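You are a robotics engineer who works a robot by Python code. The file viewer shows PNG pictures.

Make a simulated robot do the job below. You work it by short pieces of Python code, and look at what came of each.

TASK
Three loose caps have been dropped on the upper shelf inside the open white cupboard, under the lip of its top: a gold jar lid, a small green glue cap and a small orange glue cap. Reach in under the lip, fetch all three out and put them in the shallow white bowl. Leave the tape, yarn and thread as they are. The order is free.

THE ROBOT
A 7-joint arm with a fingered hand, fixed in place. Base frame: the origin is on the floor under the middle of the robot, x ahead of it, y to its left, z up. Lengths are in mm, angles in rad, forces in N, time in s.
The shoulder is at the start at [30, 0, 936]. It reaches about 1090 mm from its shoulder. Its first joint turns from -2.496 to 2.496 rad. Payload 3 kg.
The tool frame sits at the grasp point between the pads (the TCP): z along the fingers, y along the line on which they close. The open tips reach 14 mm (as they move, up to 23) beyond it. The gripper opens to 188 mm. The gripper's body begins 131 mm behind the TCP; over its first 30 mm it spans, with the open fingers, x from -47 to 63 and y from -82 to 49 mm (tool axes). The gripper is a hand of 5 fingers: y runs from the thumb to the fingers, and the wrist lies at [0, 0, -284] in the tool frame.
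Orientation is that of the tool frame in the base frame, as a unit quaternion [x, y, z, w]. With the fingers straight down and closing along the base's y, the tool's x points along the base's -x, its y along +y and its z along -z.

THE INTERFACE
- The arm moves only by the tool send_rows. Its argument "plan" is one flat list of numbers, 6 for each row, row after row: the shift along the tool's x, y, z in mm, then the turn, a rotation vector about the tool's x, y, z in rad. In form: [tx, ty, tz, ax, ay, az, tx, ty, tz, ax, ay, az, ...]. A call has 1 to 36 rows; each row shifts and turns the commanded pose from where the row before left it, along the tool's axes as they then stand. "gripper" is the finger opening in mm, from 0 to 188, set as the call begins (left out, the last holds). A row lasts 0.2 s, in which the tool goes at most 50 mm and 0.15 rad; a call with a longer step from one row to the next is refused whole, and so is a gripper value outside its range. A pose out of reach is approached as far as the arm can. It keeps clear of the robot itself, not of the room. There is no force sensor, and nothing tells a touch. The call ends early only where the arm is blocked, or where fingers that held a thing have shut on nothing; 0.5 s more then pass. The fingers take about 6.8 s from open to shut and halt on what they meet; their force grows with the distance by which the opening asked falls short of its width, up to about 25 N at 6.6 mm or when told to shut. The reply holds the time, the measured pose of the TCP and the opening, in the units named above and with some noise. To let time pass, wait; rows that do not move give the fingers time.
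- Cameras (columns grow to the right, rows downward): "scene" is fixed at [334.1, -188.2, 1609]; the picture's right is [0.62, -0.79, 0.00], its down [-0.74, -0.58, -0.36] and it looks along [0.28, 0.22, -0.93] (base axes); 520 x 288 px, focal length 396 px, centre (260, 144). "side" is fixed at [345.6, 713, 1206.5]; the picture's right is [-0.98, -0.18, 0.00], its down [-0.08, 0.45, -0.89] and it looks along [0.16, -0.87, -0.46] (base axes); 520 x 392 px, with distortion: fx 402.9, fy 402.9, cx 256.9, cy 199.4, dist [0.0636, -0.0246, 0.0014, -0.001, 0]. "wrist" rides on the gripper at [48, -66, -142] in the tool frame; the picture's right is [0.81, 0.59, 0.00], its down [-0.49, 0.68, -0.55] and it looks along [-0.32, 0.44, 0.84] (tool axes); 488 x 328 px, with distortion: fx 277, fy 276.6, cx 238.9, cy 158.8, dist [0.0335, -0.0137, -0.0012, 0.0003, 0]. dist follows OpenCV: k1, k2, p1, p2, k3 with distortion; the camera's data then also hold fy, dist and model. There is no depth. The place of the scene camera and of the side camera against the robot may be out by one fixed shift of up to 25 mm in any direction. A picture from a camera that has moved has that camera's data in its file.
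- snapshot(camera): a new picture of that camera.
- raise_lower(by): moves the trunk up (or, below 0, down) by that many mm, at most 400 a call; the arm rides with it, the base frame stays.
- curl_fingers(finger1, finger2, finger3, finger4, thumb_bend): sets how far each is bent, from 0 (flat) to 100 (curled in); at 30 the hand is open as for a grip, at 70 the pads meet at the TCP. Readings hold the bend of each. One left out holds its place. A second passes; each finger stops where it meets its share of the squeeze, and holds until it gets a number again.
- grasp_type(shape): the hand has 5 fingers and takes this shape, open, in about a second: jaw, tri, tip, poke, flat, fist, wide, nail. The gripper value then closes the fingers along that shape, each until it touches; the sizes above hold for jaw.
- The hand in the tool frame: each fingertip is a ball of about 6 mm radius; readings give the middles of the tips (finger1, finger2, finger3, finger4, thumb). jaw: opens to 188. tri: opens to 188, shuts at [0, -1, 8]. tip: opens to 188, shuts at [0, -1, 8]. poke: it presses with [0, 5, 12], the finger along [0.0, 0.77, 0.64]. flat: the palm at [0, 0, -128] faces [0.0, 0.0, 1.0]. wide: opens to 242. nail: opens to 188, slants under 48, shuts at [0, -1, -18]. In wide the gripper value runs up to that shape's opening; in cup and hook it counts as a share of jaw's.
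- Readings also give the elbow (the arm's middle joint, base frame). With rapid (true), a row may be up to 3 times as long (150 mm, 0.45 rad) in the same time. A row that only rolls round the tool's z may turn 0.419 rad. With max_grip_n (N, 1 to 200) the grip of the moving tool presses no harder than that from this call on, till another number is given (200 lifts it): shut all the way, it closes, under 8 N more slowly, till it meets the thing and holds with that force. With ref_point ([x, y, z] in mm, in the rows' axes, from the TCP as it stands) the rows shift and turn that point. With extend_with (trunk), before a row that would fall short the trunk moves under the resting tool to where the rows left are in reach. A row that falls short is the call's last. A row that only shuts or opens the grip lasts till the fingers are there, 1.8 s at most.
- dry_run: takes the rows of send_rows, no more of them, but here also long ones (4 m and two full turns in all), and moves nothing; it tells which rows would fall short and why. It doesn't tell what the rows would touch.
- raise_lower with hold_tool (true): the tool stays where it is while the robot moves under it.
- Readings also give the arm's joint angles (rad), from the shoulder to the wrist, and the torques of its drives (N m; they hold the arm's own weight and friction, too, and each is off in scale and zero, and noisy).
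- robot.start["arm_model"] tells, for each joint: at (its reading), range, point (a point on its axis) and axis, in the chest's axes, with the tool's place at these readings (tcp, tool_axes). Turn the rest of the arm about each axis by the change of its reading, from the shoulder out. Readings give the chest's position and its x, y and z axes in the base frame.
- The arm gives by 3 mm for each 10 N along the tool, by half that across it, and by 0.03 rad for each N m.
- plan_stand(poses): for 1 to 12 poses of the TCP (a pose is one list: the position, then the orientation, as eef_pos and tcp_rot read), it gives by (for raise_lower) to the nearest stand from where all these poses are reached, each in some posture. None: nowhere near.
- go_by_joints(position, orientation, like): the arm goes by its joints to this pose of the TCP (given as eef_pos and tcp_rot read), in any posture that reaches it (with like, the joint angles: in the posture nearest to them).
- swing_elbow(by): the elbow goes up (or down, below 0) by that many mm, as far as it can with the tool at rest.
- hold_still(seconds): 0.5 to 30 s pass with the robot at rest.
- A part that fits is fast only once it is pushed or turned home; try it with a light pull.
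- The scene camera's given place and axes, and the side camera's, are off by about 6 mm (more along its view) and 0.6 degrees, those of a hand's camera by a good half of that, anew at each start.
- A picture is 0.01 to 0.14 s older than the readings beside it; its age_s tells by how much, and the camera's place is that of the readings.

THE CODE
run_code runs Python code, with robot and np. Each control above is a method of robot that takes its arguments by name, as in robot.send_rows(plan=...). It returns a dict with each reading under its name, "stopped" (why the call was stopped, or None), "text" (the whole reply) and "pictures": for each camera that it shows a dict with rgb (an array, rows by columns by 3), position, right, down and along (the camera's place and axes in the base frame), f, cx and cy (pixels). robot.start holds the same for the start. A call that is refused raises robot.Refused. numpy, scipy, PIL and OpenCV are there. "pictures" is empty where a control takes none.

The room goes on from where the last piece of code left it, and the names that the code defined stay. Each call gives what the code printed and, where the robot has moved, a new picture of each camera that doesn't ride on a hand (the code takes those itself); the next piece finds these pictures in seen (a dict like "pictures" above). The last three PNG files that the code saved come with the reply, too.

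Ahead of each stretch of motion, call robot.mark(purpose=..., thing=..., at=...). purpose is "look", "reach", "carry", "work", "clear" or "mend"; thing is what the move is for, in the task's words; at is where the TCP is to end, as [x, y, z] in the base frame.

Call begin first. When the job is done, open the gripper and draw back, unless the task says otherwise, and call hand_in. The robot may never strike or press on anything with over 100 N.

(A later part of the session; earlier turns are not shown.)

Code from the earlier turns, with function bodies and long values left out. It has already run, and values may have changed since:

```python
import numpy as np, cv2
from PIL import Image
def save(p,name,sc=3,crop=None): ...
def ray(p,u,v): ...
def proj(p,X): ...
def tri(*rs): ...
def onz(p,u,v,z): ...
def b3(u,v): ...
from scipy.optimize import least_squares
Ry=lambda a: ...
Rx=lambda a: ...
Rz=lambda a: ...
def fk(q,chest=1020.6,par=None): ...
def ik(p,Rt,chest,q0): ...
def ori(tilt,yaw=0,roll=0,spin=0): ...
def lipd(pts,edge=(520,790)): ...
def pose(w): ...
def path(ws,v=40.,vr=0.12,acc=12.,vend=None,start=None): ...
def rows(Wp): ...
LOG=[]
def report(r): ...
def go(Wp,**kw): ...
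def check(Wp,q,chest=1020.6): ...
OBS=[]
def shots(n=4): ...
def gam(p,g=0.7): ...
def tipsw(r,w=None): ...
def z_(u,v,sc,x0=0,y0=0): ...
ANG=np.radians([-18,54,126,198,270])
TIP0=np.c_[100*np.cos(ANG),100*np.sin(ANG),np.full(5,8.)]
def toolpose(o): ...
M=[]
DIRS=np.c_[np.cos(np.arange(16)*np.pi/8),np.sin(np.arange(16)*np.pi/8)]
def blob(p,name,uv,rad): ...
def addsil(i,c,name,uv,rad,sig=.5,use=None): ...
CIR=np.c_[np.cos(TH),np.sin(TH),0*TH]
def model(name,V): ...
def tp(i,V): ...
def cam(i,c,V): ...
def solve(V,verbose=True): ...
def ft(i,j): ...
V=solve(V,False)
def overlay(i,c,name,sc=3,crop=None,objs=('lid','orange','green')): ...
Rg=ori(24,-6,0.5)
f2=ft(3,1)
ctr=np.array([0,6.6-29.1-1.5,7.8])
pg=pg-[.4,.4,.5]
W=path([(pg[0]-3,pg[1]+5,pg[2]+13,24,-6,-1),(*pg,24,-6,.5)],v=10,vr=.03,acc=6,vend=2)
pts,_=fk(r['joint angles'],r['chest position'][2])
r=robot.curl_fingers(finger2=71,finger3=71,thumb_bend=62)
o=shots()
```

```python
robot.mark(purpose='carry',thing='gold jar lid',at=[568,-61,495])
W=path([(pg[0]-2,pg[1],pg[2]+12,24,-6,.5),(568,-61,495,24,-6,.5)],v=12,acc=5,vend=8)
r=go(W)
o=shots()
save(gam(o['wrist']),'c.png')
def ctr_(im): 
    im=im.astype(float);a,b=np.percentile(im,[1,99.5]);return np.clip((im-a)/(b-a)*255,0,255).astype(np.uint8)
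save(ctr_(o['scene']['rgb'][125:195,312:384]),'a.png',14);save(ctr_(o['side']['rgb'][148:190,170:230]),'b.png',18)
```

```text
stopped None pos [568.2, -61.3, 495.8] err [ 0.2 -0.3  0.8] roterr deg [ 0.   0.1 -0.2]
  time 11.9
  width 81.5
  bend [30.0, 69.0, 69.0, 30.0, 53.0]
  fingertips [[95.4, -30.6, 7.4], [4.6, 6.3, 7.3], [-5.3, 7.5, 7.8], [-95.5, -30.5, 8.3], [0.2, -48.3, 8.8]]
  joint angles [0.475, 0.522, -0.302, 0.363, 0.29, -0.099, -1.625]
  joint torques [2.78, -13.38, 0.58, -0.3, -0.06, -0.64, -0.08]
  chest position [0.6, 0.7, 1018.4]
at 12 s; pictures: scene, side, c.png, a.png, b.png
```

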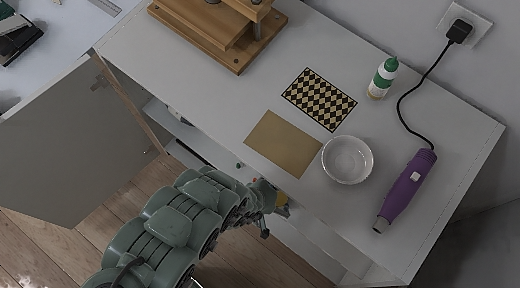

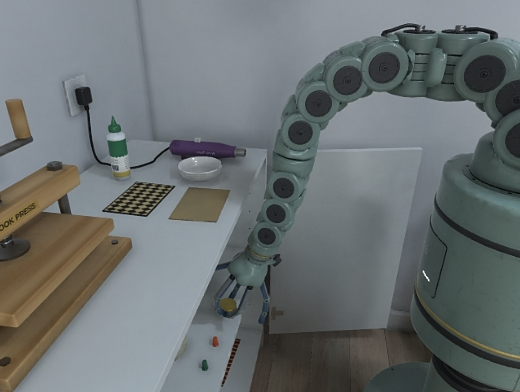

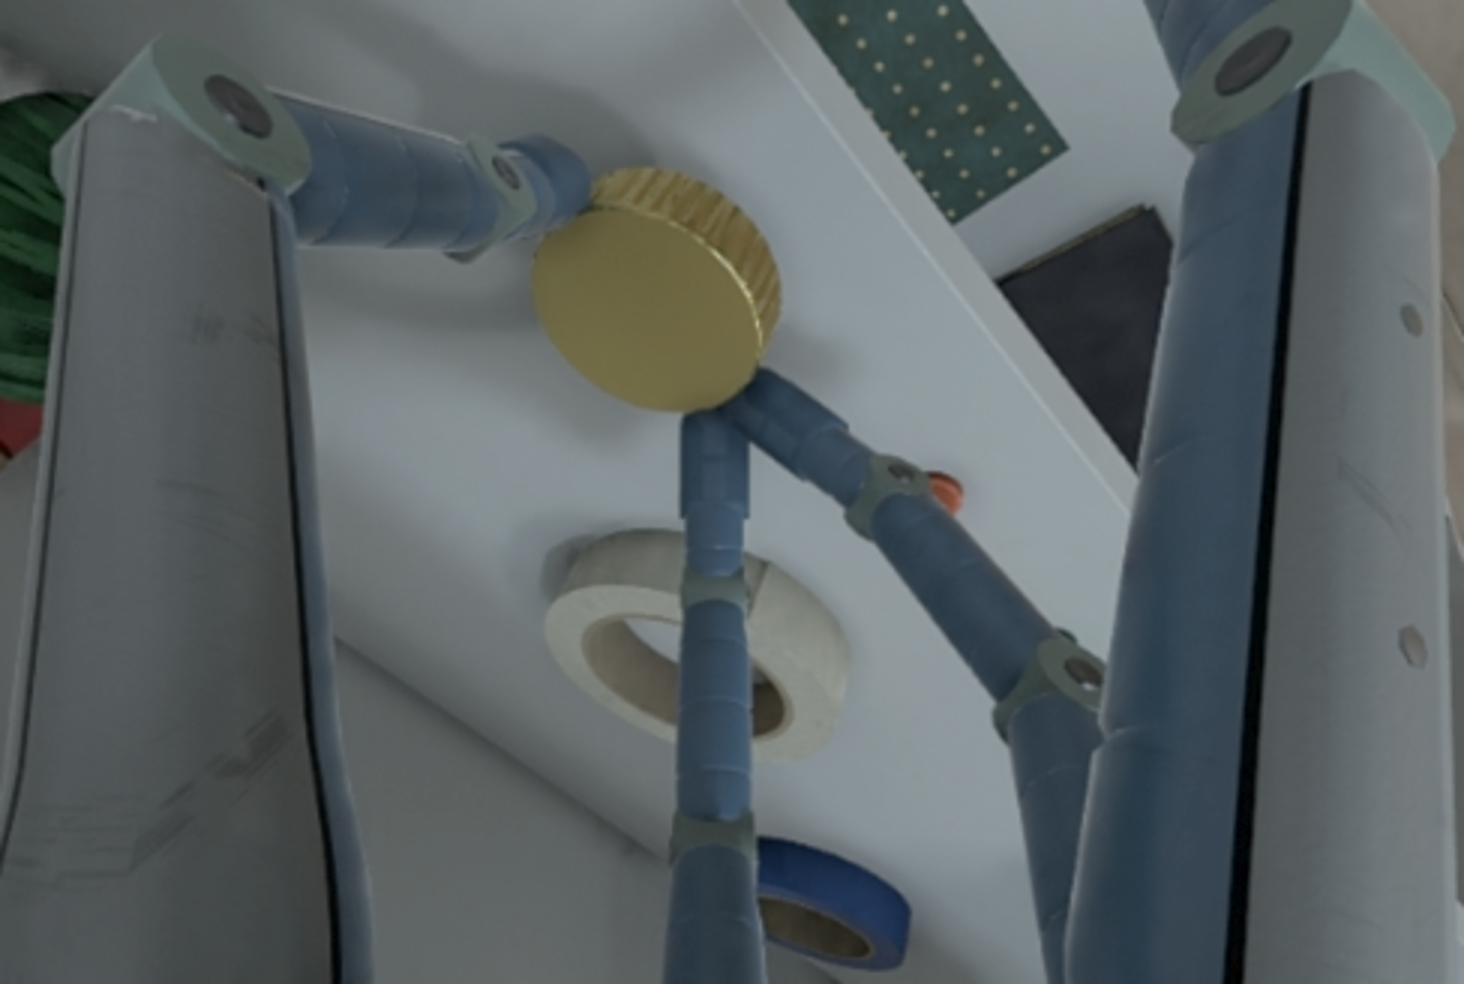

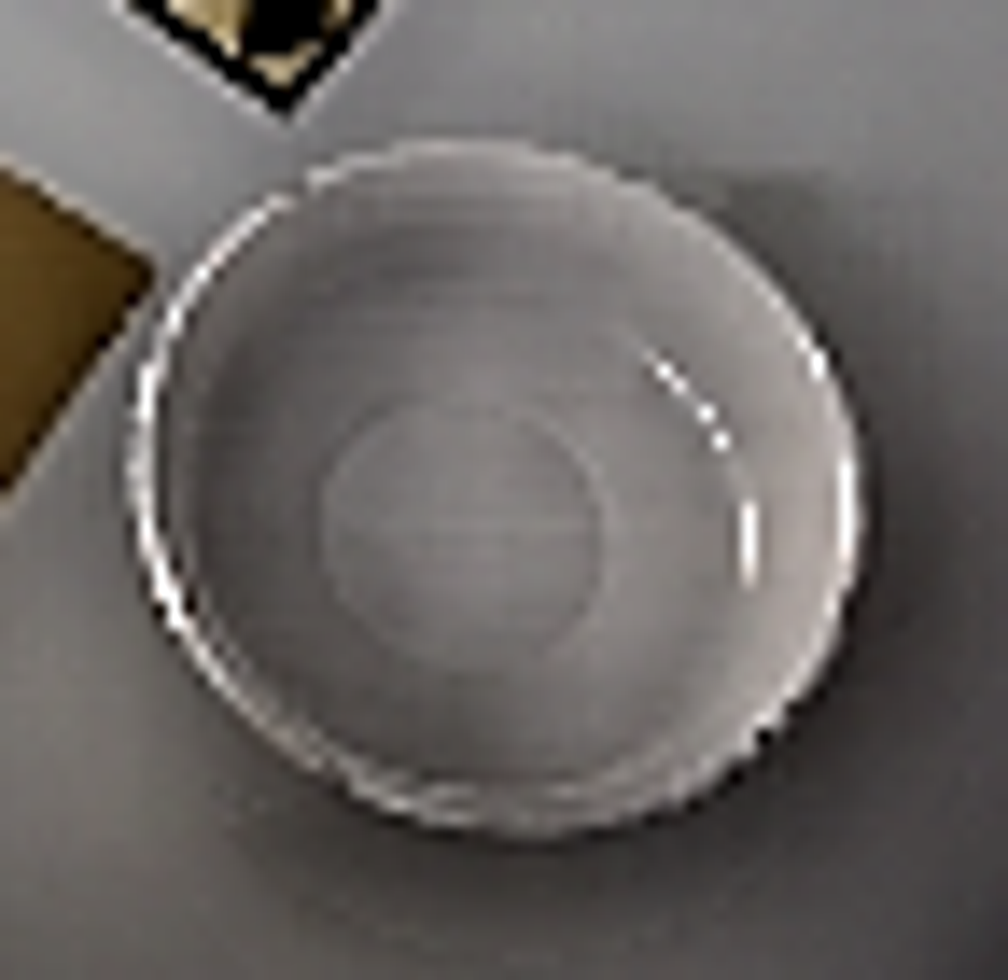

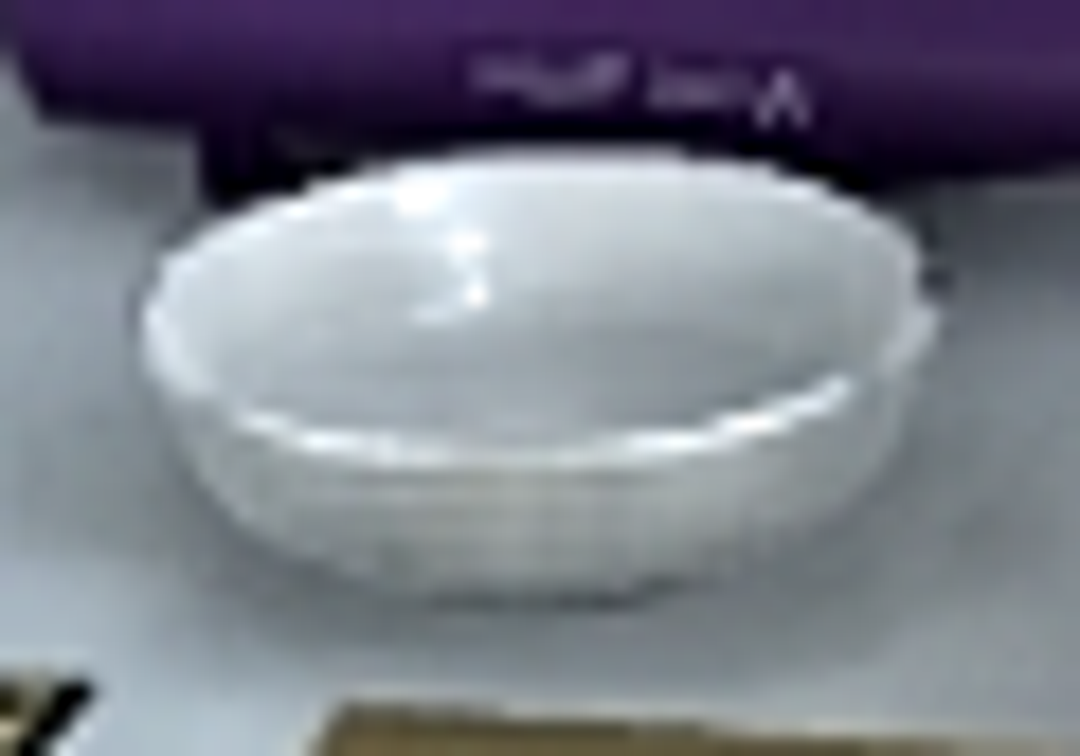

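```python
V=solve(V,False)
i=len(OBS)-1
def wcam_tool(i=-1):
    i=i%len(OBS);c=cam(i,'wrist',V);t,Rm=tp(i,V);c=dict(c);c['position']=Rm.T@(c['position']-t)
    for k in('right','down','along'): c[k]=Rm.T@c[k]
    return c
ct=wcam_tool()
def jpt(j,uv,off=7.):
    n=np.array([-np.sin(ANG[j]),np.cos(ANG[j]),0]);o_,d=ray(ct,*z_(*uv,3));off*=np.sign(n@o_)
    X=o_+d*(off-n@o_)/(n@d);X=X-n*off;return X
J={1:[ft(i,1),jpt(1,(902,470)),jpt(1,(1083,672))],4:[ft(i,4),jpt(4,(507,172)),jpt(4,(238,105))]}
J[2]=[a*[-1,1,1] for a in J[1]]
for j in J: print(j,[(round(np.hypot(*a[:2]),1),round(a[2],1)) for a in J[j]])
sup=blob(OBS[i]['wrist'],'lid',(219,96),52)
def lidpts(x):
    r_,h=V['lidsz'];P=np.concatenate([CIR*a+[0,0,b-h/2] for a,b in [(r_,0),(r_,h-1.2),(r_-1.2,h)]])
    return P@(ori(x[3],0,x[4]))+x[:3]
rr=least_squares(lambda x:np.r_[(proj(ct,lidpts(x))@DIRS.T).max(0)-sup,(x[2]-8)/4,x[4]/10],[0,-21,8,24,0]);print(rr.x,np.abs(rr.fun).max());LX=rr.x
cs=cam(i,'scene',V);cd=cam(i,'side',V)
B=tri(ray(cs,*z_(497,487,14,312,125)),ray(cd,*z_(540,308,18,170,148)))[0];print('rim',B)
print([np.linalg.norm(onz(cs,*z_(*uv,14,312,125),B[2])-B) for uv in[(130,460),(862,510),(460,138),(530,836)]])
for z in(803,807,811): print(onz(cs,*z_(462,535,14,312,125),z),np.linalg.norm(onz(cs,*z_(318,535,14,312,125),z)-onz(cs,*z_(606,535,14,312,125),z))/2)
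print('gun',[onz(cs,*b3(*uv),850) for uv in[(1135,650),(1190,550),(1260,450)]],tri(ray(cs,*b3(1245,528)),ray(cd,*b3(592,417))))
```

```text
shift [4.29, -7.71, 8.92] +- [3.1 3.9 3.8]
scene [-2.26, -0.04, -4.94, -0.44, -0.01, 0.03] +- [3.5 3.2 4.  0.1 0.1 0.1]
side [-1.81, -0.74, 9.32, -0.05, 0.34, -0.41] +- [3.1 3.4 4.4 0.1 0.1 0.1]
wrist [0.39, 5.9, 0.77, 0.22, 0.13, -0.04] +- [0.5 0.6 0.8 0.1 0.1 0.1]
zs [450.68] +- [0.8]
zt [800.27] +- [0.9]
lid [579.99, -85.88] +- [0.7 0.5]
orange [574.23, 13.99] +- [0.7 0.5]
green [579.06, 83.02] +- [0.7 0.6]
lidsz [23.45, 14.37] +- [0.2 0.6]
capsz [6.88, 4.61, 23.51] +- [0.2 0.4 0.8]
(1, 'wrist', array([58.8, 80.9,  8. ]), array([1.7, 0.3]))
(1, 'wrist', array([-58.8,  80.9,   8. ]), array([ 0.3, -1.4]))
(2, 'wrist', array([23.2, 32. , 14. ]), array([-1.6,  1.6]))
(2, 'wrist', array([-23. ,  31.7,  13.7]), array([ 0.5, -2.5]))
(3, 'wrist', array([4.8, 6.6, 7.6]), array([-0.5,  1.3]))
(3, 'wrist', array([-6.4,  8.8,  8.1]), array([ 0.6, -1.7]))
(3, 'wrist', array([ -0. , -69.6,   7.6]), array([-1.1,  3.7]))
1 [(np.float64(7.8), np.float64(7.3)), (np.float64(33.1), np.float64(-17.7)), (np.float64(51.8), np.float64(-61.5))]
4 [(np.float64(48.3), np.float64(8.8)), (np.float64(57.6), np.float64(-28.9)), (np.float64(75.8), np.float64(-71.4))]
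2 [(np.float64(7.8), np.float64(7.3)), (np.float64(33.1), np.float64(-17.7)), (np.float64(51.8), np.float64(-61.5))]
[  0.8 -21.7  10.   21.8  -0.5] 0.7431943620159984
rim [ 652.7 -178.8  833.5]
[np.float64(55.25461394005527), np.float64(54.10404462111106), np.float64(55.63699502624218), np.float64(54.43549137780366)]
[ 654.2 -178.4  803. ] 22.334526224557262
[ 652.7 -178.4  807. ] 22.225517892394063
[ 651.1 -178.5  811. ] 22.116509560230803
gun [array([ 584.9, -291.9,  850. ]), array([ 664.6, -285.1,  850. ]), array([ 755.6, -286. ,  850. ])] (array([ 699. , -305.6,  854.4]), [0.425336723460549, 0.4253367234605811])
at 12 s; pictures: none, as the robot has not moved
```

```python
BC=np.array([652.7,-178.6])
prof=np.array([(0,807),(22,807),(30,808.2),(36,810.5),(42,815),(47,822),(50,829),(51.5,834),(55,834)])
PR=np.concatenate([np.linspace(a,b,30) for a,b in zip(prof[:-1],prof[1:])])
def bowld(P):
    P=np.atleast_2d(P);q=np.c_[np.linalg.norm(P[:,:2]-BC,axis=1),P[:,2]]
    d=np.linalg.norm(q[:,None]-PR[None],axis=2).min(1);sg=np.where((q[:,1]<np.interp(q[:,0],*prof.T))&(q[:,0]<55),-1,1);return (d*sg).min()
Rp=ori(7,-15)
for dx,dy,z in[(0,0,822),(-8,0,822),(-8,-2,822),(-10,-1,822),(-12,-1,822)]:
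    c=np.r_[BC+Rz(np.radians(-15))[:2,:2]@[dx,dy],z];p=c-Rp@LX[:3]
    print(dx,dy,p,'lid',round(bowld(p+lidpts(LX)@Rp.T),1),[round(bowld(p+(np.linspace(J[j][0],J[j][1],12)+([0,-5,0] if j==4 else 0))@Rp.T)-7,1) for j in(1,2,4)],'f1',p+Rp@TIP0[0])
c=np.r_[BC+Rz(np.radians(-15))[:2,:2]@[-9,-1],822];pp=c-Rp@LX[:3]
W=path([(500,-60,548,23,-6),(418,-60,650,15,-7),(386,-66,785,8,-9),(420,-85,880,7,-12),(540,-125,908,7,-14),(pp[0]-8,pp[1]+2,880,7,-15),(pp[0],pp[1],862,7,-15)],v=38,acc=9,vend=7)
check(W,r['joint angles'],1018);print(len(W),robot.dry_run(plan=rows(W))['text'])
```

```text
0 0 [ 657.9 -157.5  832. ] lid 2.1 [np.float64(1.7), np.float64(4.9), np.float64(5.8)] f1 [ 559.7 -163.2  812.4]
-8 0 [ 650.2 -155.5  832. ] lid 2.1 [np.float64(-0.6), np.float64(6.1), np.float64(5.3)] f1 [ 551.9 -161.1  812.4]
-8 -2 [ 649.7 -157.4  832. ] lid 2.1 [np.float64(0.7), np.float64(7.7), np.float64(4.0)] f1 [ 551.4 -163.1  812.4]
-10 -1 [ 648.  -155.9  832. ] lid 2.1 [np.float64(-0.7), np.float64(7.1), np.float64(4.4)] f1 [ 549.7 -161.6  812.4]
-12 -1 [ 646.1 -155.4  832. ] lid 2.1 [np.float64(-1.3), np.float64(7.1), np.float64(3.9)] f1 [ 547.8 -161.1  812.4]
[568.  -61.  495.   24.   -6.    0.5   0. ] [0.13, 0.52, -0.01, 0.38, -0.03, -0.12, -1.54] 0.0 72
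[562.6 -60.9 498.5  24.   -6.    0.4   0. ] [0.12, 0.51, -0.0, 0.39, -0.04, -0.13, -1.55] 0.0 75
[550.4 -60.7 506.8  23.9  -6.    0.3   0. ] [0.12, 0.5, 0.0, 0.42, -0.03, -0.14, -1.56] 0.0 83
[531.6 -60.3 520.7  23.7  -6.    0.2   0. ] [0.13, 0.48, -0.0, 0.45, -0.02, -0.17, -1.57] 0.0 93
[507.2 -60.  541.2  23.2  -6.    0.    0. ] [0.13, 0.45, -0.0, 0.49, -0.02, -0.19, -1.58] 0.0 106
[480.6 -60.  566.9  22.1  -6.1   0.    0. ] [0.14, 0.41, -0.0, 0.53, -0.02, -0.2, -1.59] 0.0 117
[455.  -60.  593.7  19.8  -6.3   0.    0. ] [0.15, 0.37, -0.0, 0.56, -0.03, -0.19, -1.59] 0.0 124
[432.3 -60.  622.9  17.1  -6.7   0.    0. ] [0.16, 0.33, -0.0, 0.59, -0.03, -0.17, -1.59] 0.0 130
[415.7 -60.  655.9  14.6  -7.1   0.    0. ] [0.16, 0.29, 0.0, 0.61, -0.03, -0.13, -1.59] 0.0 132
[403.4 -60.7 690.9  12.3  -7.5   0.    0. ] [0.17, 0.24, 0.0, 0.61, -0.03, -0.09, -1.58] 0.0 133
[393.6 -62.3 726.5  10.2  -8.    0.    0. ] [0.18, 0.2, 0.0, 0.61, -0.04, -0.03, -1.57] 0.0 134
[387.2 -64.4 762.9   8.6  -8.6   0.    0. ] [0.18, 0.16, 0.0, 0.61, -0.03, 0.03, -1.58] 0.0 134
[387.  -67.4 799.8   7.8  -9.3   0.    0. ] [0.19, 0.13, 0.0, 0.6, -0.0, 0.08, -1.6] 0.0 133
[395.3 -72.6 835.4   7.3 -10.3   0.    0. ] [0.2, 0.1, 0.0, 0.57, 0.0, 0.14, -1.59] 0.0 128
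[410.1 -80.2 868.4   7.1 -11.5   0.    0. ] [0.21, 0.09, -0.0, 0.54, 0.0, 0.2, -1.58] 0.0 127
[437.4 -92.1 889.2   7.  -12.5   0.    0. ] [0.22, 0.11, -0.0, 0.49, 0.0, 0.24, -1.58] 0.0 118
[ 471.1 -103.5  899.4    7.   -13.1    0.     0. ] [0.23, 0.14, 0.0, 0.44, 0.0, 0.28, -1.57] 0.0 106
[ 505.9 -114.5  905.6    7.   -13.6    0.     0. ] [0.24, 0.17, 0.0, 0.39, -0.0, 0.32, -1.57] 0.0 102
[ 541.2 -125.4  908.     7.   -14.     0.     0. ] [0.24, 0.21, 0.0, 0.33, -0.0, 0.35, -1.57] 0.0 105
[ 576.2 -135.9  904.6    7.   -14.4    0.     0. ] [0.24, 0.25, 0.0, 0.28, -0.0, 0.39, -1.56] 0.0 114
[ 605.9 -144.5  897.4    7.   -14.8    0.     0. ] [0.24, 0.29, 0.0, 0.22, -0.0, 0.42, -1.56] 0.0 126
[ 628.3 -150.8  888.4    7.   -14.9    0.     0. ] [0.25, 0.33, 0.0, 0.18, -0.0, 0.44, -1.56] 0.0 137
[ 642.7 -154.6  877.8    7.   -15.     0.     0. ] [0.25, 0.35, 0.0, 0.15, -0.0, 0.46, -1.55] 0.0 143
[ 647.3 -155.8  867.1    7.   -15.     0.     0. ] [0.25, 0.36, 0.0, 0.14, -0.0, 0.46, -1.55] 0.0 142
[ 648.9 -156.2  862.     7.   -15.     0.     0. ] [0.25, 0.37, -0.0, 0.14, -0.0, 0.45, -1.55] 0.0 141
25 every row is in reach
fingertips at the last pose, as now bent (base frame): [[551.0, -162.0, 843.0], [647.0, -149.0, 855.0], [657.0, -151.0, 855.0], [733.0, -211.0, 866.0], [638.0, -203.0, 853.0]]
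at 12 s; pictures: scene, side
```

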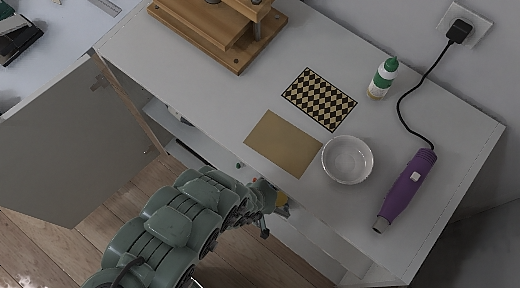

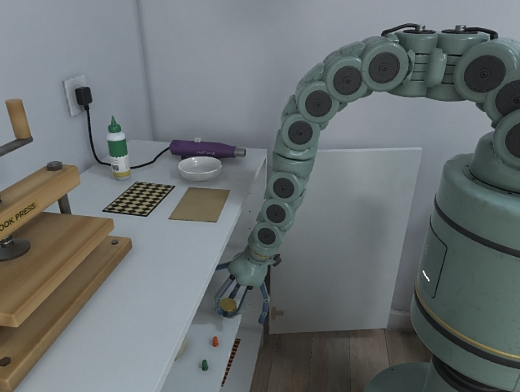

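```python
c=np.r_[BC+Rz(np.radians(-15))[:2,:2]@[-6,-3],822];pp=c-Rp@LX[:3];print(pp)
W=path([(500,-60,548,23,-6),(418,-60,650,15,-7),(386,-66,785,8,-9),(420,-85,880,7,-12),(540,-125,905,7,-14),(pp[0]-8,pp[1]+2,878,7,-15),(pp[0],pp[1],856,7,-15)],v=38,acc=9,vend=7)
robot.mark(purpose='carry',thing='gold jar lid',at=pp.tolist())
r=go(W)
o=shots()
def bowlov(c,name,sc,crop=None):
    p=cam(-1,c,V);im=p['rgb'];x0,y0=(0,0) if crop is None else crop[:2]
    if crop: im=im[crop[1]:crop[3],crop[0]:crop[2]]
    im=cv2.resize(ctr_(im),None,fx=sc,fy=sc,interpolation=cv2.INTER_CUBIC)
    for r_,z in[(55,833.5),(22,807)]:
        for u in ((proj(p,CIR*r_+[*BC,z])-(x0,y0)+.5)*sc-.5): cv2.circle(im,tuple(int(round(a)) for a in u),1,(255,0,255),-1)
    Image.fromarray(im).save(name)
bowlov('wrist','c.png',3);bowlov('side','b.png',8,(130,90,280,210));bowlov('scene','a.png',8,(280,90,420,230))
```

```text
[ 651.3 -158.9  832. ]
stopped None pos [651.7, -159.5, 856.6] err [ 0.4 -0.6  0.6] roterr deg [ 0.1  0.4 -0.2]
  time 17.0
  width 81.5
  bend [30.0, 69.0, 69.0, 30.0, 53.0]
  fingertips [[95.4, -30.6, 7.4], [4.9, 6.0, 7.9], [-5.3, 7.5, 7.8], [-95.5, -30.5, 8.3], [0.2, -48.3, 8.8]]
  joint angles [-0.26, 0.415, 0.333, 0.038, -0.183, 0.518, -1.705]
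  joint torques [1.76, -15.08, -1.51, -4.21, -0.05, -0.07, -0.05]
  chest position [0.8, -0.3, 1018.5]
at 17 s; pictures: scene, side, c.png, b.png, a.png
```

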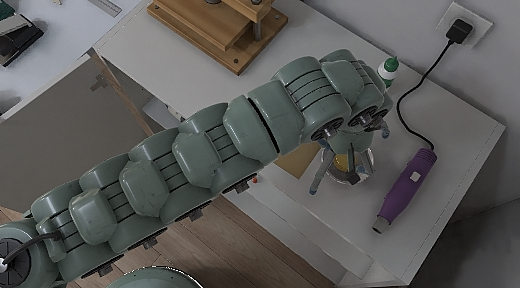

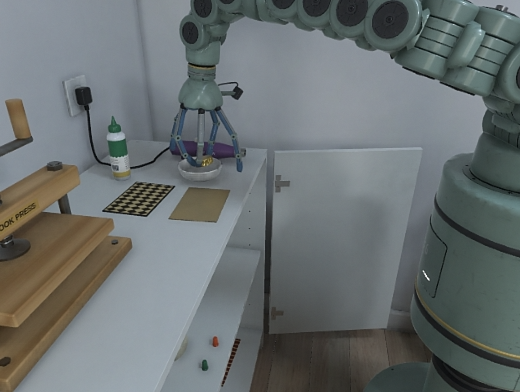

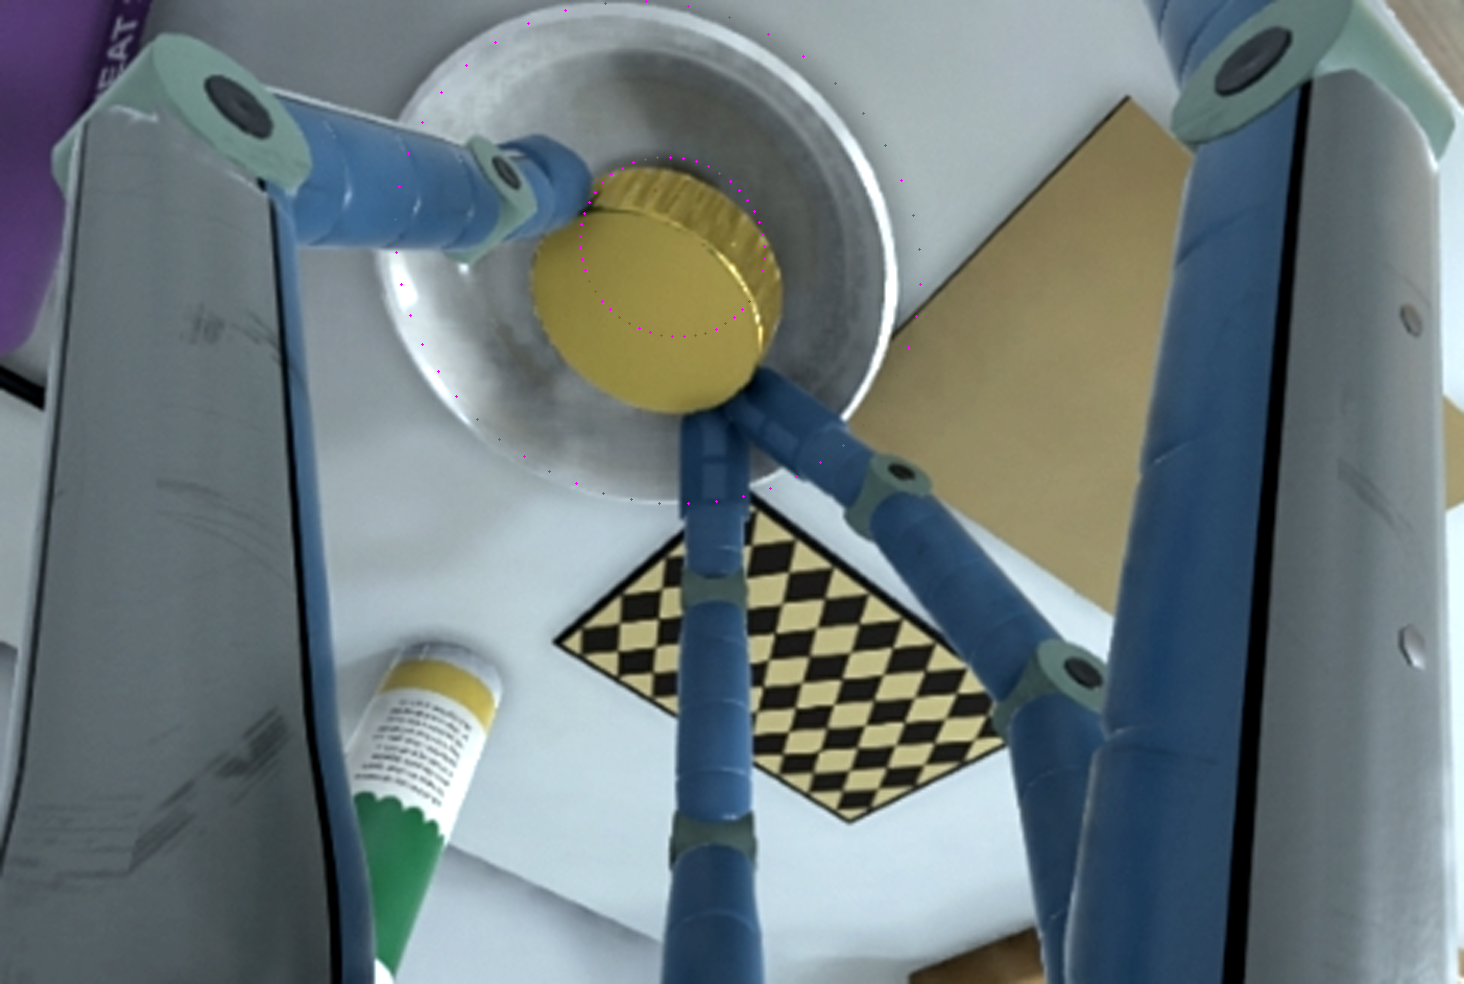

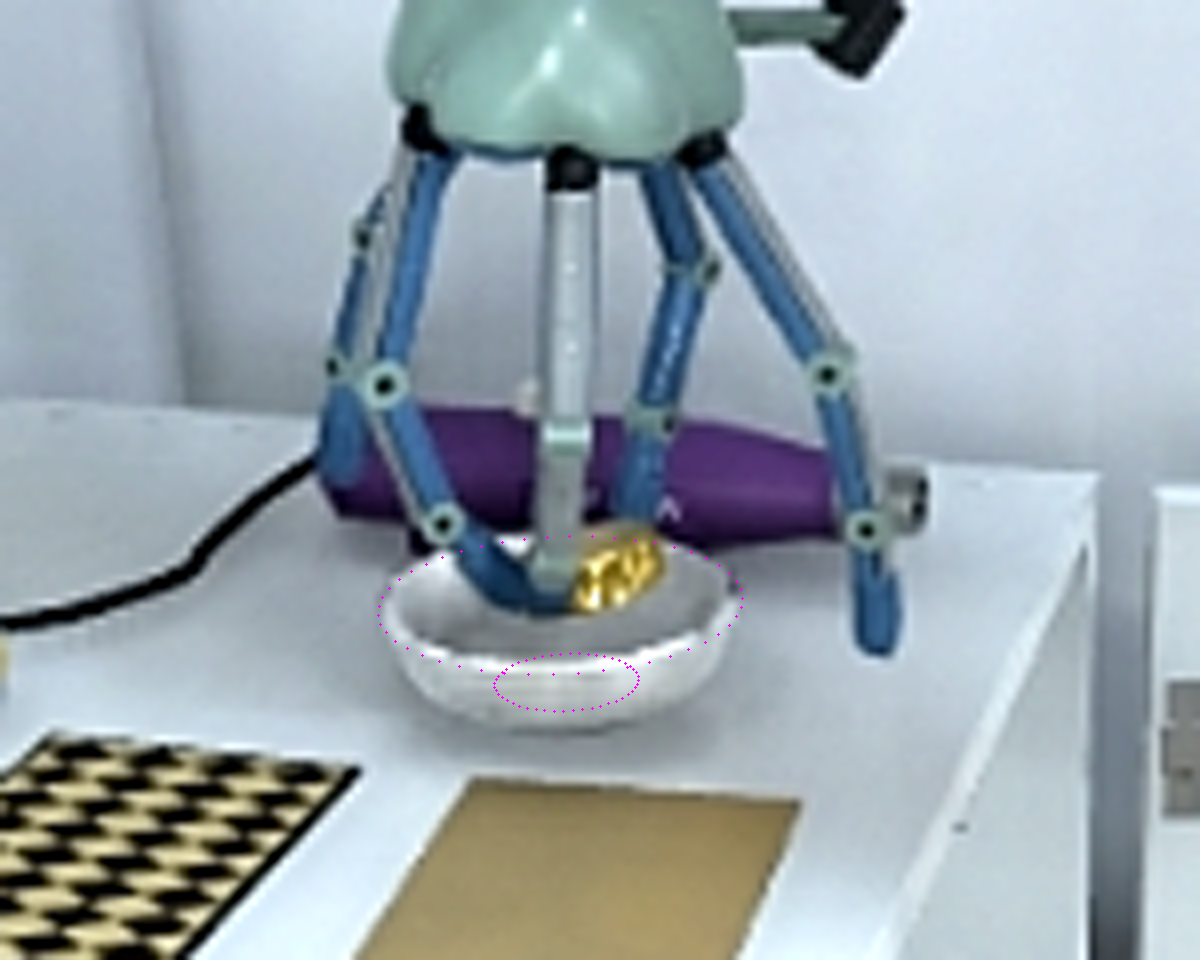

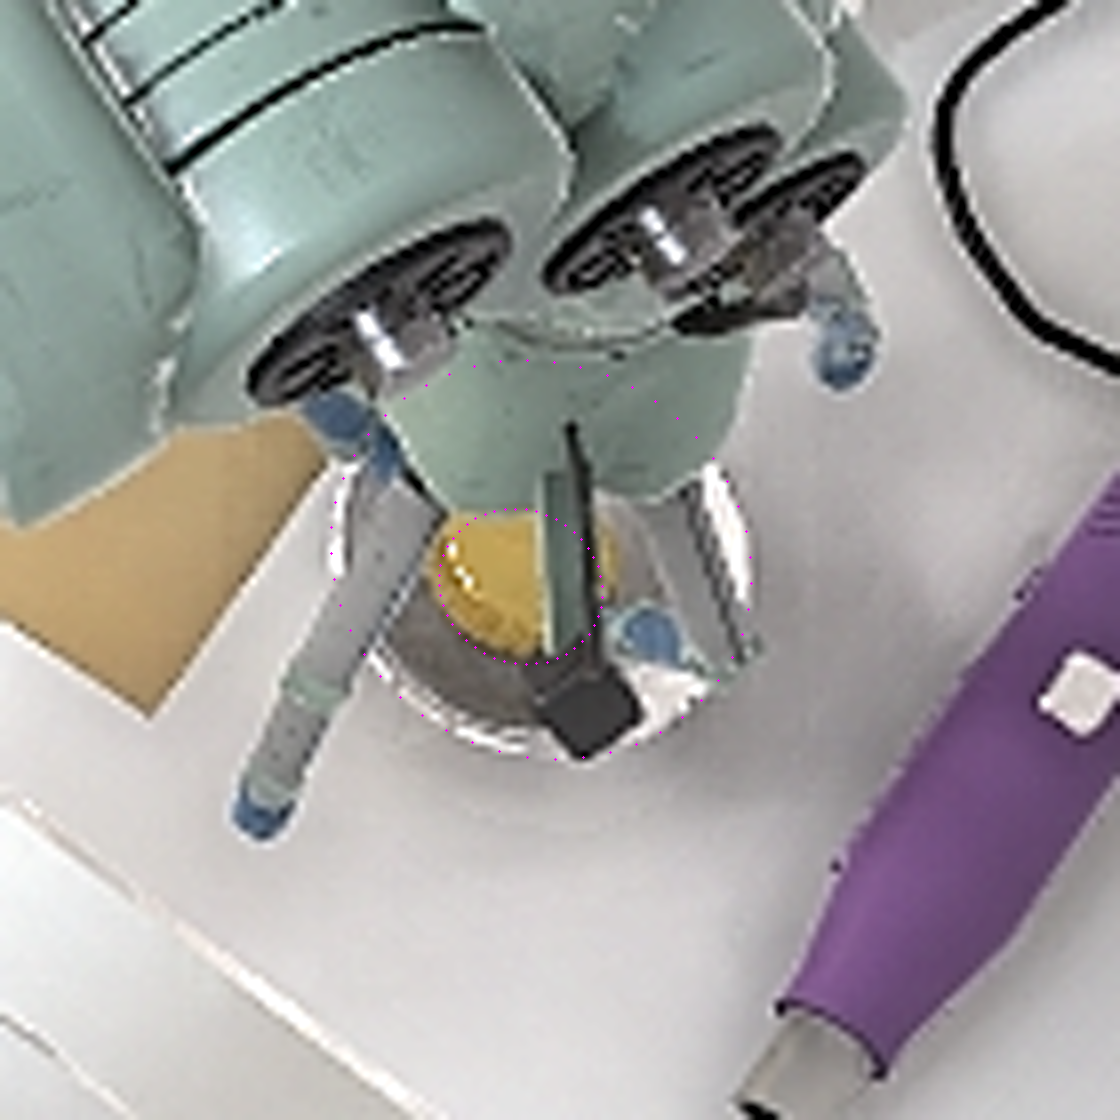

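```python
i=len(OBS)-1
for k,uv in {'card2':(1129,97),'chk3':(553,642),'chk4':(850,824)}.items(): M.append((i,'wrist','pt',k,z_(*uv,3),.5))
for j,uv in {0:(877,636),3:(340,464)}.items(): M.append((i,'side','tool',TIP0[j],z_(*uv,8,130,90),.5))
for j,uv in {0:(261,812),3:(842,362)}.items(): M.append((i,'scene','tool',TIP0[j],z_(*uv,8,280,90),.6))
V=solve(V,False);print(V['T%d'%i],V['Pbowl rim'])
cw=cam(i,'wrist',V)
rim=[(386,122),(450,45),(520,12),(600,2),(700,22),(780,70),(850,150),(890,230),(899,290),(888,350),(850,417),(770,478),(660,503),(560,484),(470,428),(410,355),(378,260)]
for z in (832,835,838):
    P=np.array([onz(cw,*z_(*uv,3),z) for uv in rim])
    rr=least_squares(lambda x:np.linalg.norm(P[:,:2]-x[:2],axis=1)-x[2],[*BC,55]);print(z,rr.x,np.abs(rr.fun).max())
print(fk(r['joint angles'],1018.5)[0][-1])
```

```text
shift [4.69, -10.23, 8.69] +- [3.1 3.7 3.8]
scene [-1.0, 0.27, -7.46, -0.34, -0.17, 0.04] +- [3.4 3.1 3.9 0.1 0.1 0.1]
side [-1.71, 0.19, 6.09, -0.03, 0.31, -0.46] +- [3.1 3.4 4.1 0.1 0.1 0.1]
wrist [0.34, 5.91, 0.92, 0.21, 0.16, -0.06] +- [0.5 0.6 0.7 0.1 0.1 0.1]
zs [450.47] +- [0.8]
zt [799.79] +- [0.7]
lid [580.26, -85.86] +- [0.7 0.4]
orange [574.49, 14.02] +- [0.6 0.5]
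green [579.3, 83.11] +- [0.7 0.6]
lidsz [23.46, 14.39] +- [0.2 0.6]
capsz [6.88, 4.66, 23.46] +- [0.2 0.4 0.8]
(1, 'wrist', array([58.8, 80.9,  8. ]), array([1.8, 0.3]))
(1, 'wrist', array([-58.8,  80.9,   8. ]), array([ 0.3, -1.4]))
(1, 'wrist', array([-95.1, -30.9,   8. ]), array([-1.1, -0.3]))
(2, 'wrist', array([23.2, 32. , 14. ]), array([-1.6,  1.6]))
(2, 'wrist', array([-23. ,  31.7,  13.7]), array([ 0.4, -2.5]))
(3, 'wrist', array([4.8, 6.6, 7.6]), array([-0.5,  1.3]))
(3, 'wrist', array([-6.4,  8.8,  8.1]), array([ 0.5, -1.8]))
(3, 'wrist', array([ -0. , -69.6,   7.6]), array([-1.2,  3.4]))
(7, 'scene', array([ 95.1, -30.9,   8. ]), array([ 1.2, -0.3]))
[-0.6  0.7 -0.2 -0.   0.   0. ] [ 654.  -180.5  834.6]
832 [ 656.  -181.5   55.4] 1.5870325299393642
835 [ 654.5 -181.9   54.4] 1.5578842471033383
838 [ 653.  -182.3   53.4] 1.5287359632493036
[ 652.5 -158.6  858.2]
at 17 s; pictures: none, as the robot has not moved
```

```python
BC=np.array([654.8,-181.8])
c=np.r_[BC+Rz(np.radians(-15))[:2,:2]@[-6,-3],821];pp=c-Rp@LX[:3];print(pp)
robot.mark(purpose='carry',thing='gold jar lid',at=pp.tolist())
r=go(path([(*pp,7,-15)],v=10,acc=6,vend=2.5))
o=shots();bowlov('wrist','a.png',2)
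robot.mark(purpose='clear',thing='gold jar lid',at=pp.tolist())
r=robot.curl_fingers(finger2=68,finger3=68,thumb_bend=49);LOG.append(r);report(r)
o=shots();bowlov('wrist','c.png',3);bowlov('side','b.png',8,(130,90,280,210))
```

```text
[ 653.4 -162.1  831. ]
stopped None pos [654.3, -161.1, 832.1] err [0.9 1.  1.1] roterr deg [ 0.   0.2 -0.3]
  time 18.5
  width 81.5
  bend [30.0, 69.0, 69.0, 30.0, 53.0]
  fingertips [[95.4, -30.6, 7.4], [4.9, 6.0, 7.9], [-5.3, 7.5, 7.8], [-95.5, -30.5, 8.3], [0.2, -48.3, 8.8]]
  joint angles [-0.25, 0.428, 0.333, 0.047, -0.161, 0.497, -1.71]
  joint torques [2.03, -15.1, -1.41, -2.35, 0.05, -0.17, -0.15]
  chest position [0.7, -0.3, 1018.5]
stopped None pos [652.8, -162.9, 833.5] err [-0.6 -0.8  2.5] roterr deg [-0.2  0.2 -0.2]
  time 19.7
  width 83.5
  bend [30.0, 68.0, 68.0, 30.0, 49.0]
  fingertips [[95.4, -30.6, 7.4], [6.1, 7.6, 7.2], [-6.2, 9.0, 7.6], [-95.5, -30.5, 8.3], [0.1, -56.9, 7.8]]
  joint angles [-0.25, 0.428, 0.333, 0.047, -0.162, 0.497, -1.71]
  joint torques [1.96, -9.26, -1.21, 2.45, 0.03, 1.35, -0.11]
  chest position [0.6, -0.3, 1018.5]
at 20 s; pictures: scene, side, a.png, c.png, b.png
```

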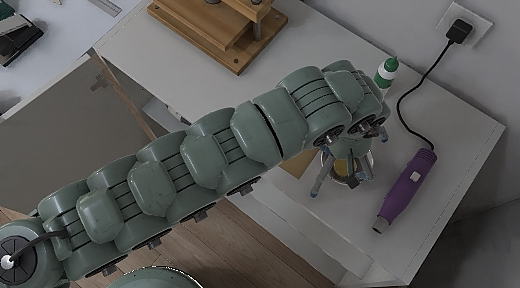

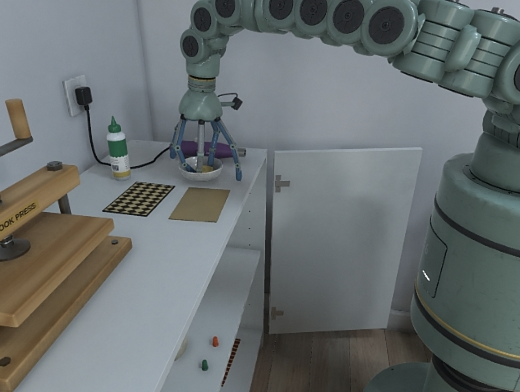

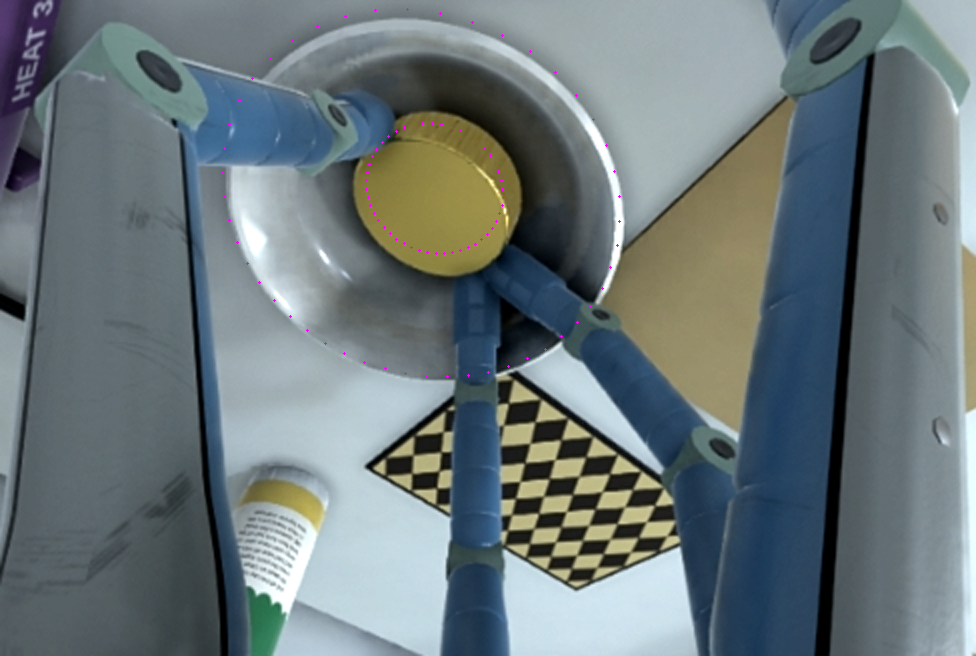

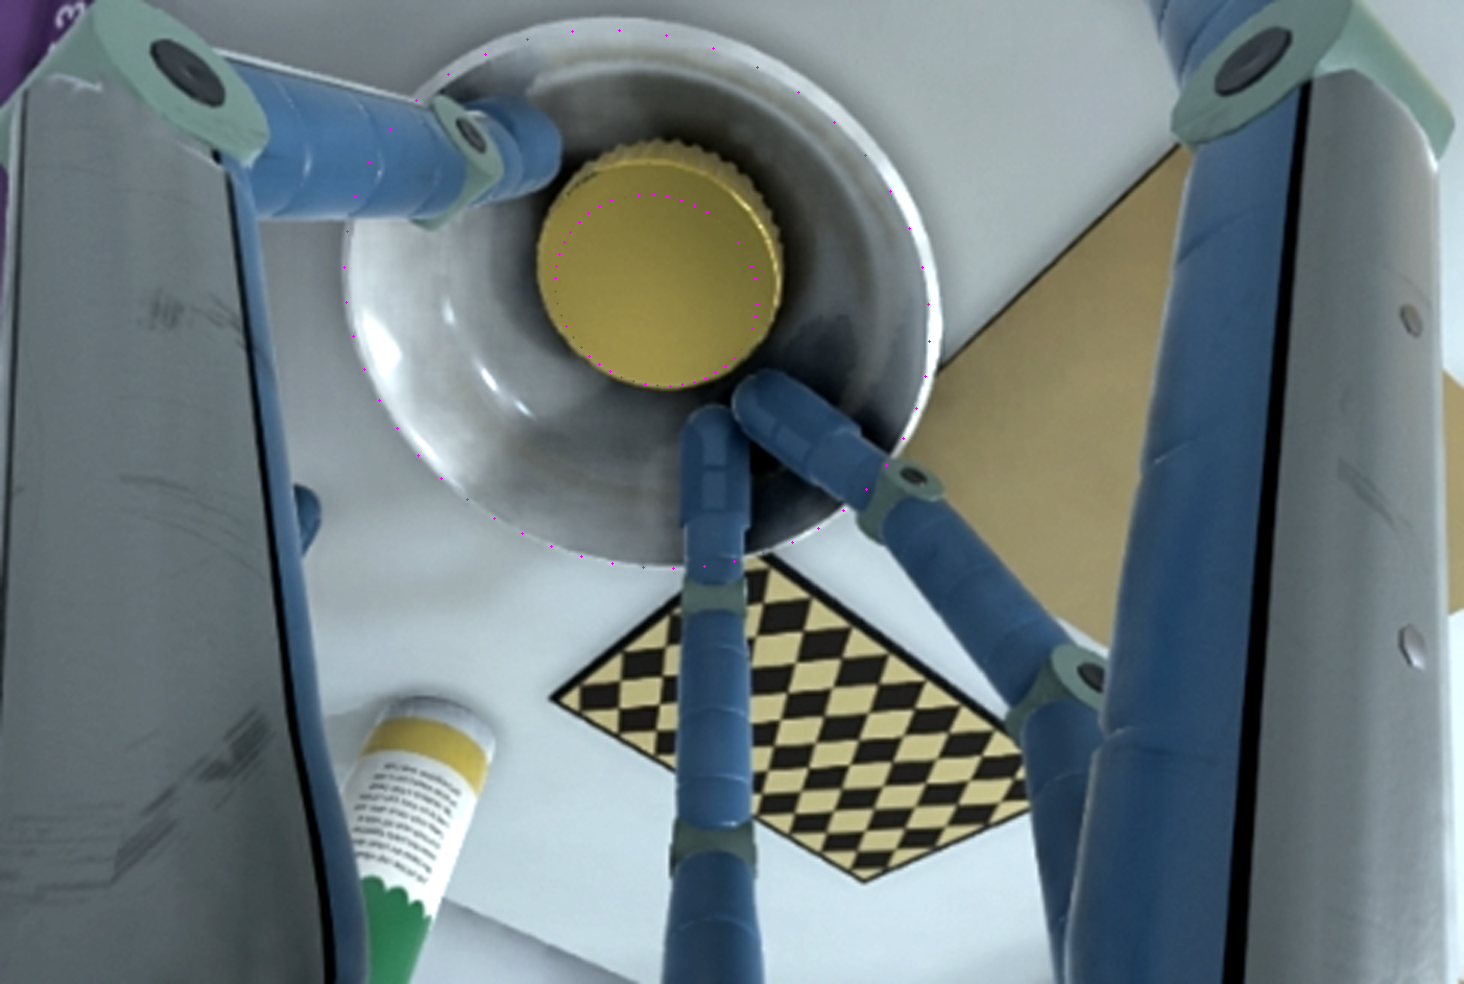

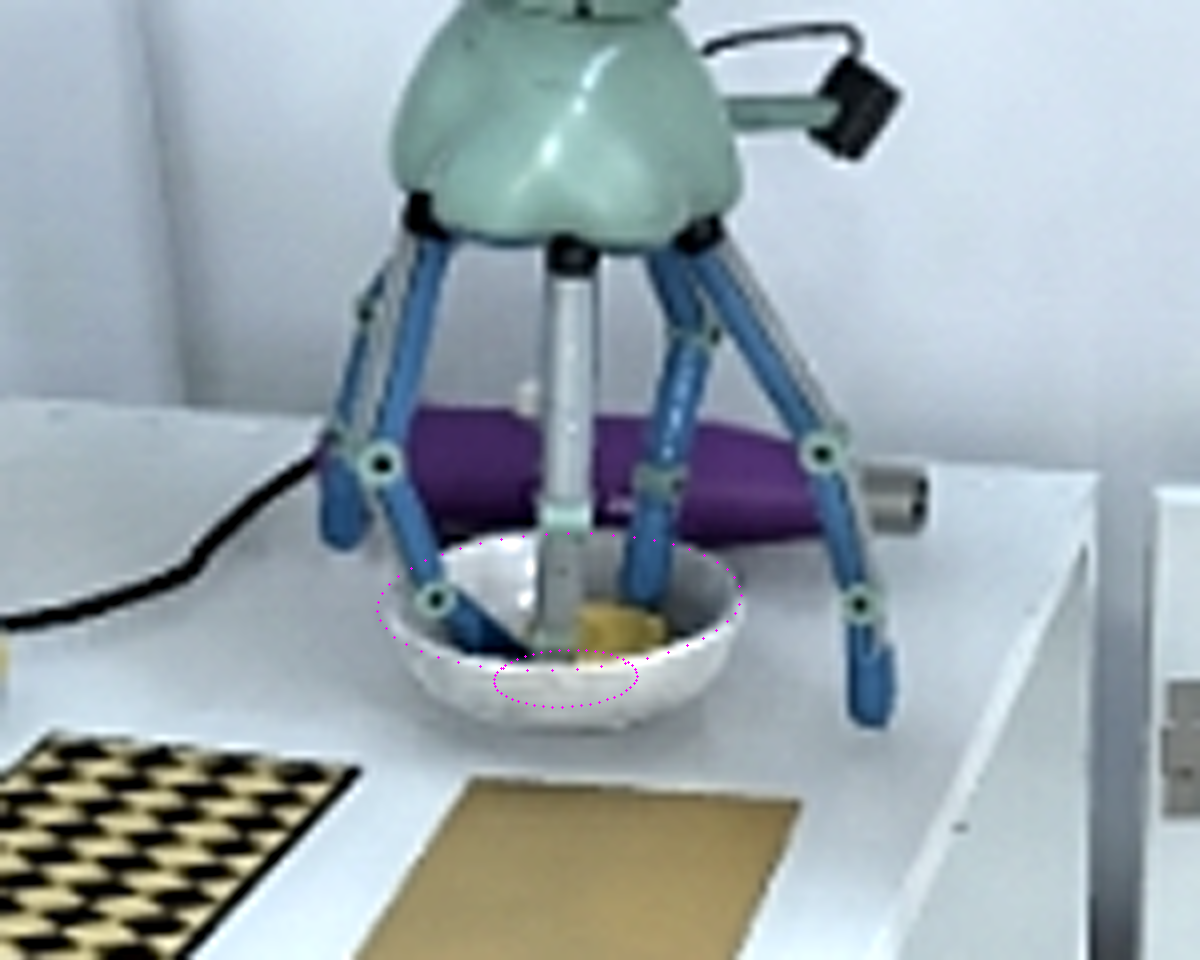

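```python
def capgrasp(name,yaw,h=14):
    Rg=ori(24,yaw);return np.r_[V[name],V['zs'][0]+h]-Rg@[0,0,7.7]
pg=capgrasp('orange',2);pre=pg+[-11,0,30];print(pg)
W=path([(pp[0],pp[1],858,7,-15),(630,-150,888,7,-14),(540,-105,903,7,-11),(422,-42,875,7,-5),(386,-10,780,8,-1),(418,8,650,15,1),(500,13,560,23,2),(*pre,24,2)],v=40,acc=10,vend=8)
print(len(W),robot.dry_run(plan=rows(W))['text'])
def tipclear(W):
    m=[]
    for a,b in zip(W[:-1],W[1:]):
        for w in np.linspace(a,b,5):
            p,Rm=pose(w);P=p+np.concatenate([np.linspace(TIP0[3],TIP0[3]*[.92,.92,0]+[0,0,-75],6),np.linspace(TIP0[3]*[.92,.92,0]+[0,0,-75],[-40,-13,-160],6)])@Rm.T
            m.append((np.hypot(np.maximum(521-P[:,0],0),np.maximum(np.abs(P[:,2]-791)-9,0))).min()-8)
    return min(m)
print(tipclear(W))
assert tipclear(W)>18
robot.mark(purpose='reach',thing='small orange glue cap',at=pg.tolist())
r=go(W)
r=robot.curl_fingers(finger2=64,finger3=64,thumb_bend=64);LOG.append(r);report(r)
o=shots();overlay(-1,'wrist','c.png',objs=('orange','green'));overlay(-1,'side','b.png',6,(170,180,320,390),objs=('orange','green'));bowlov('scene','a.png',8,(280,90,420,230))
print(lipd(fk(r['joint angles'],r['chest position'][2])[0]))
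```

```text
[571.4  13.9 471.5]
25 every row is in reach
fingertips at the last pose, as now bent (base frame): [[478.0, -20.0, 456.0], [558.0, 22.0, 493.0], [569.0, 23.0, 497.0], [652.0, -14.0, 533.0], [566.0, -42.0, 494.0]]
26.63049492042319
stopped None pos [561.1, 13.3, 501.0] err [ 0.7 -0.6 -0.5] roterr deg [-0.2  0.1  0.1]
  time 25.0
  width 83.3
  bend [30.0, 68.0, 68.0, 30.0, 49.0]
  fingertips [[95.4, -30.6, 7.4], [6.2, 8.2, 7.9], [-6.2, 9.0, 7.6], [-95.5, -30.5, 8.3], [-0.1, -55.6, 7.7]]
  joint angles [0.365, 0.511, -0.351, 0.377, 0.321, -0.106, -1.593]
  joint torques [2.03, -12.24, 0.61, 0.29, 0.09, -0.51, -0.14]
  chest position [0.7, -0.3, 1018.3]
stopped None pos [560.9, 13.5, 500.8] err [ 0.5 -0.4 -0.7] roterr deg [-0.1  0.1  0.1]
  time 26.2
  width 80.3
  bend [30.0, 64.0, 64.0, 30.0, 60.0]
  fingertips [[95.4, -30.6, 7.4], [12.1, 16.0, 8.4], [-12.0, 16.2, 8.3], [-95.5, -30.5, 8.3], [-0.2, -32.5, 7.8]]
  joint angles [0.365, 0.511, -0.351, 0.377, 0.321, -0.106, -1.592]
  joint torques [2.17, -11.41, 0.62, -0.11, 0.0, -0.57, -0.1]
  chest position [0.7, -0.3, 1018.3]
76.36250586519839
at 26 s; pictures: scene, side, c.png, b.png, a.png
```

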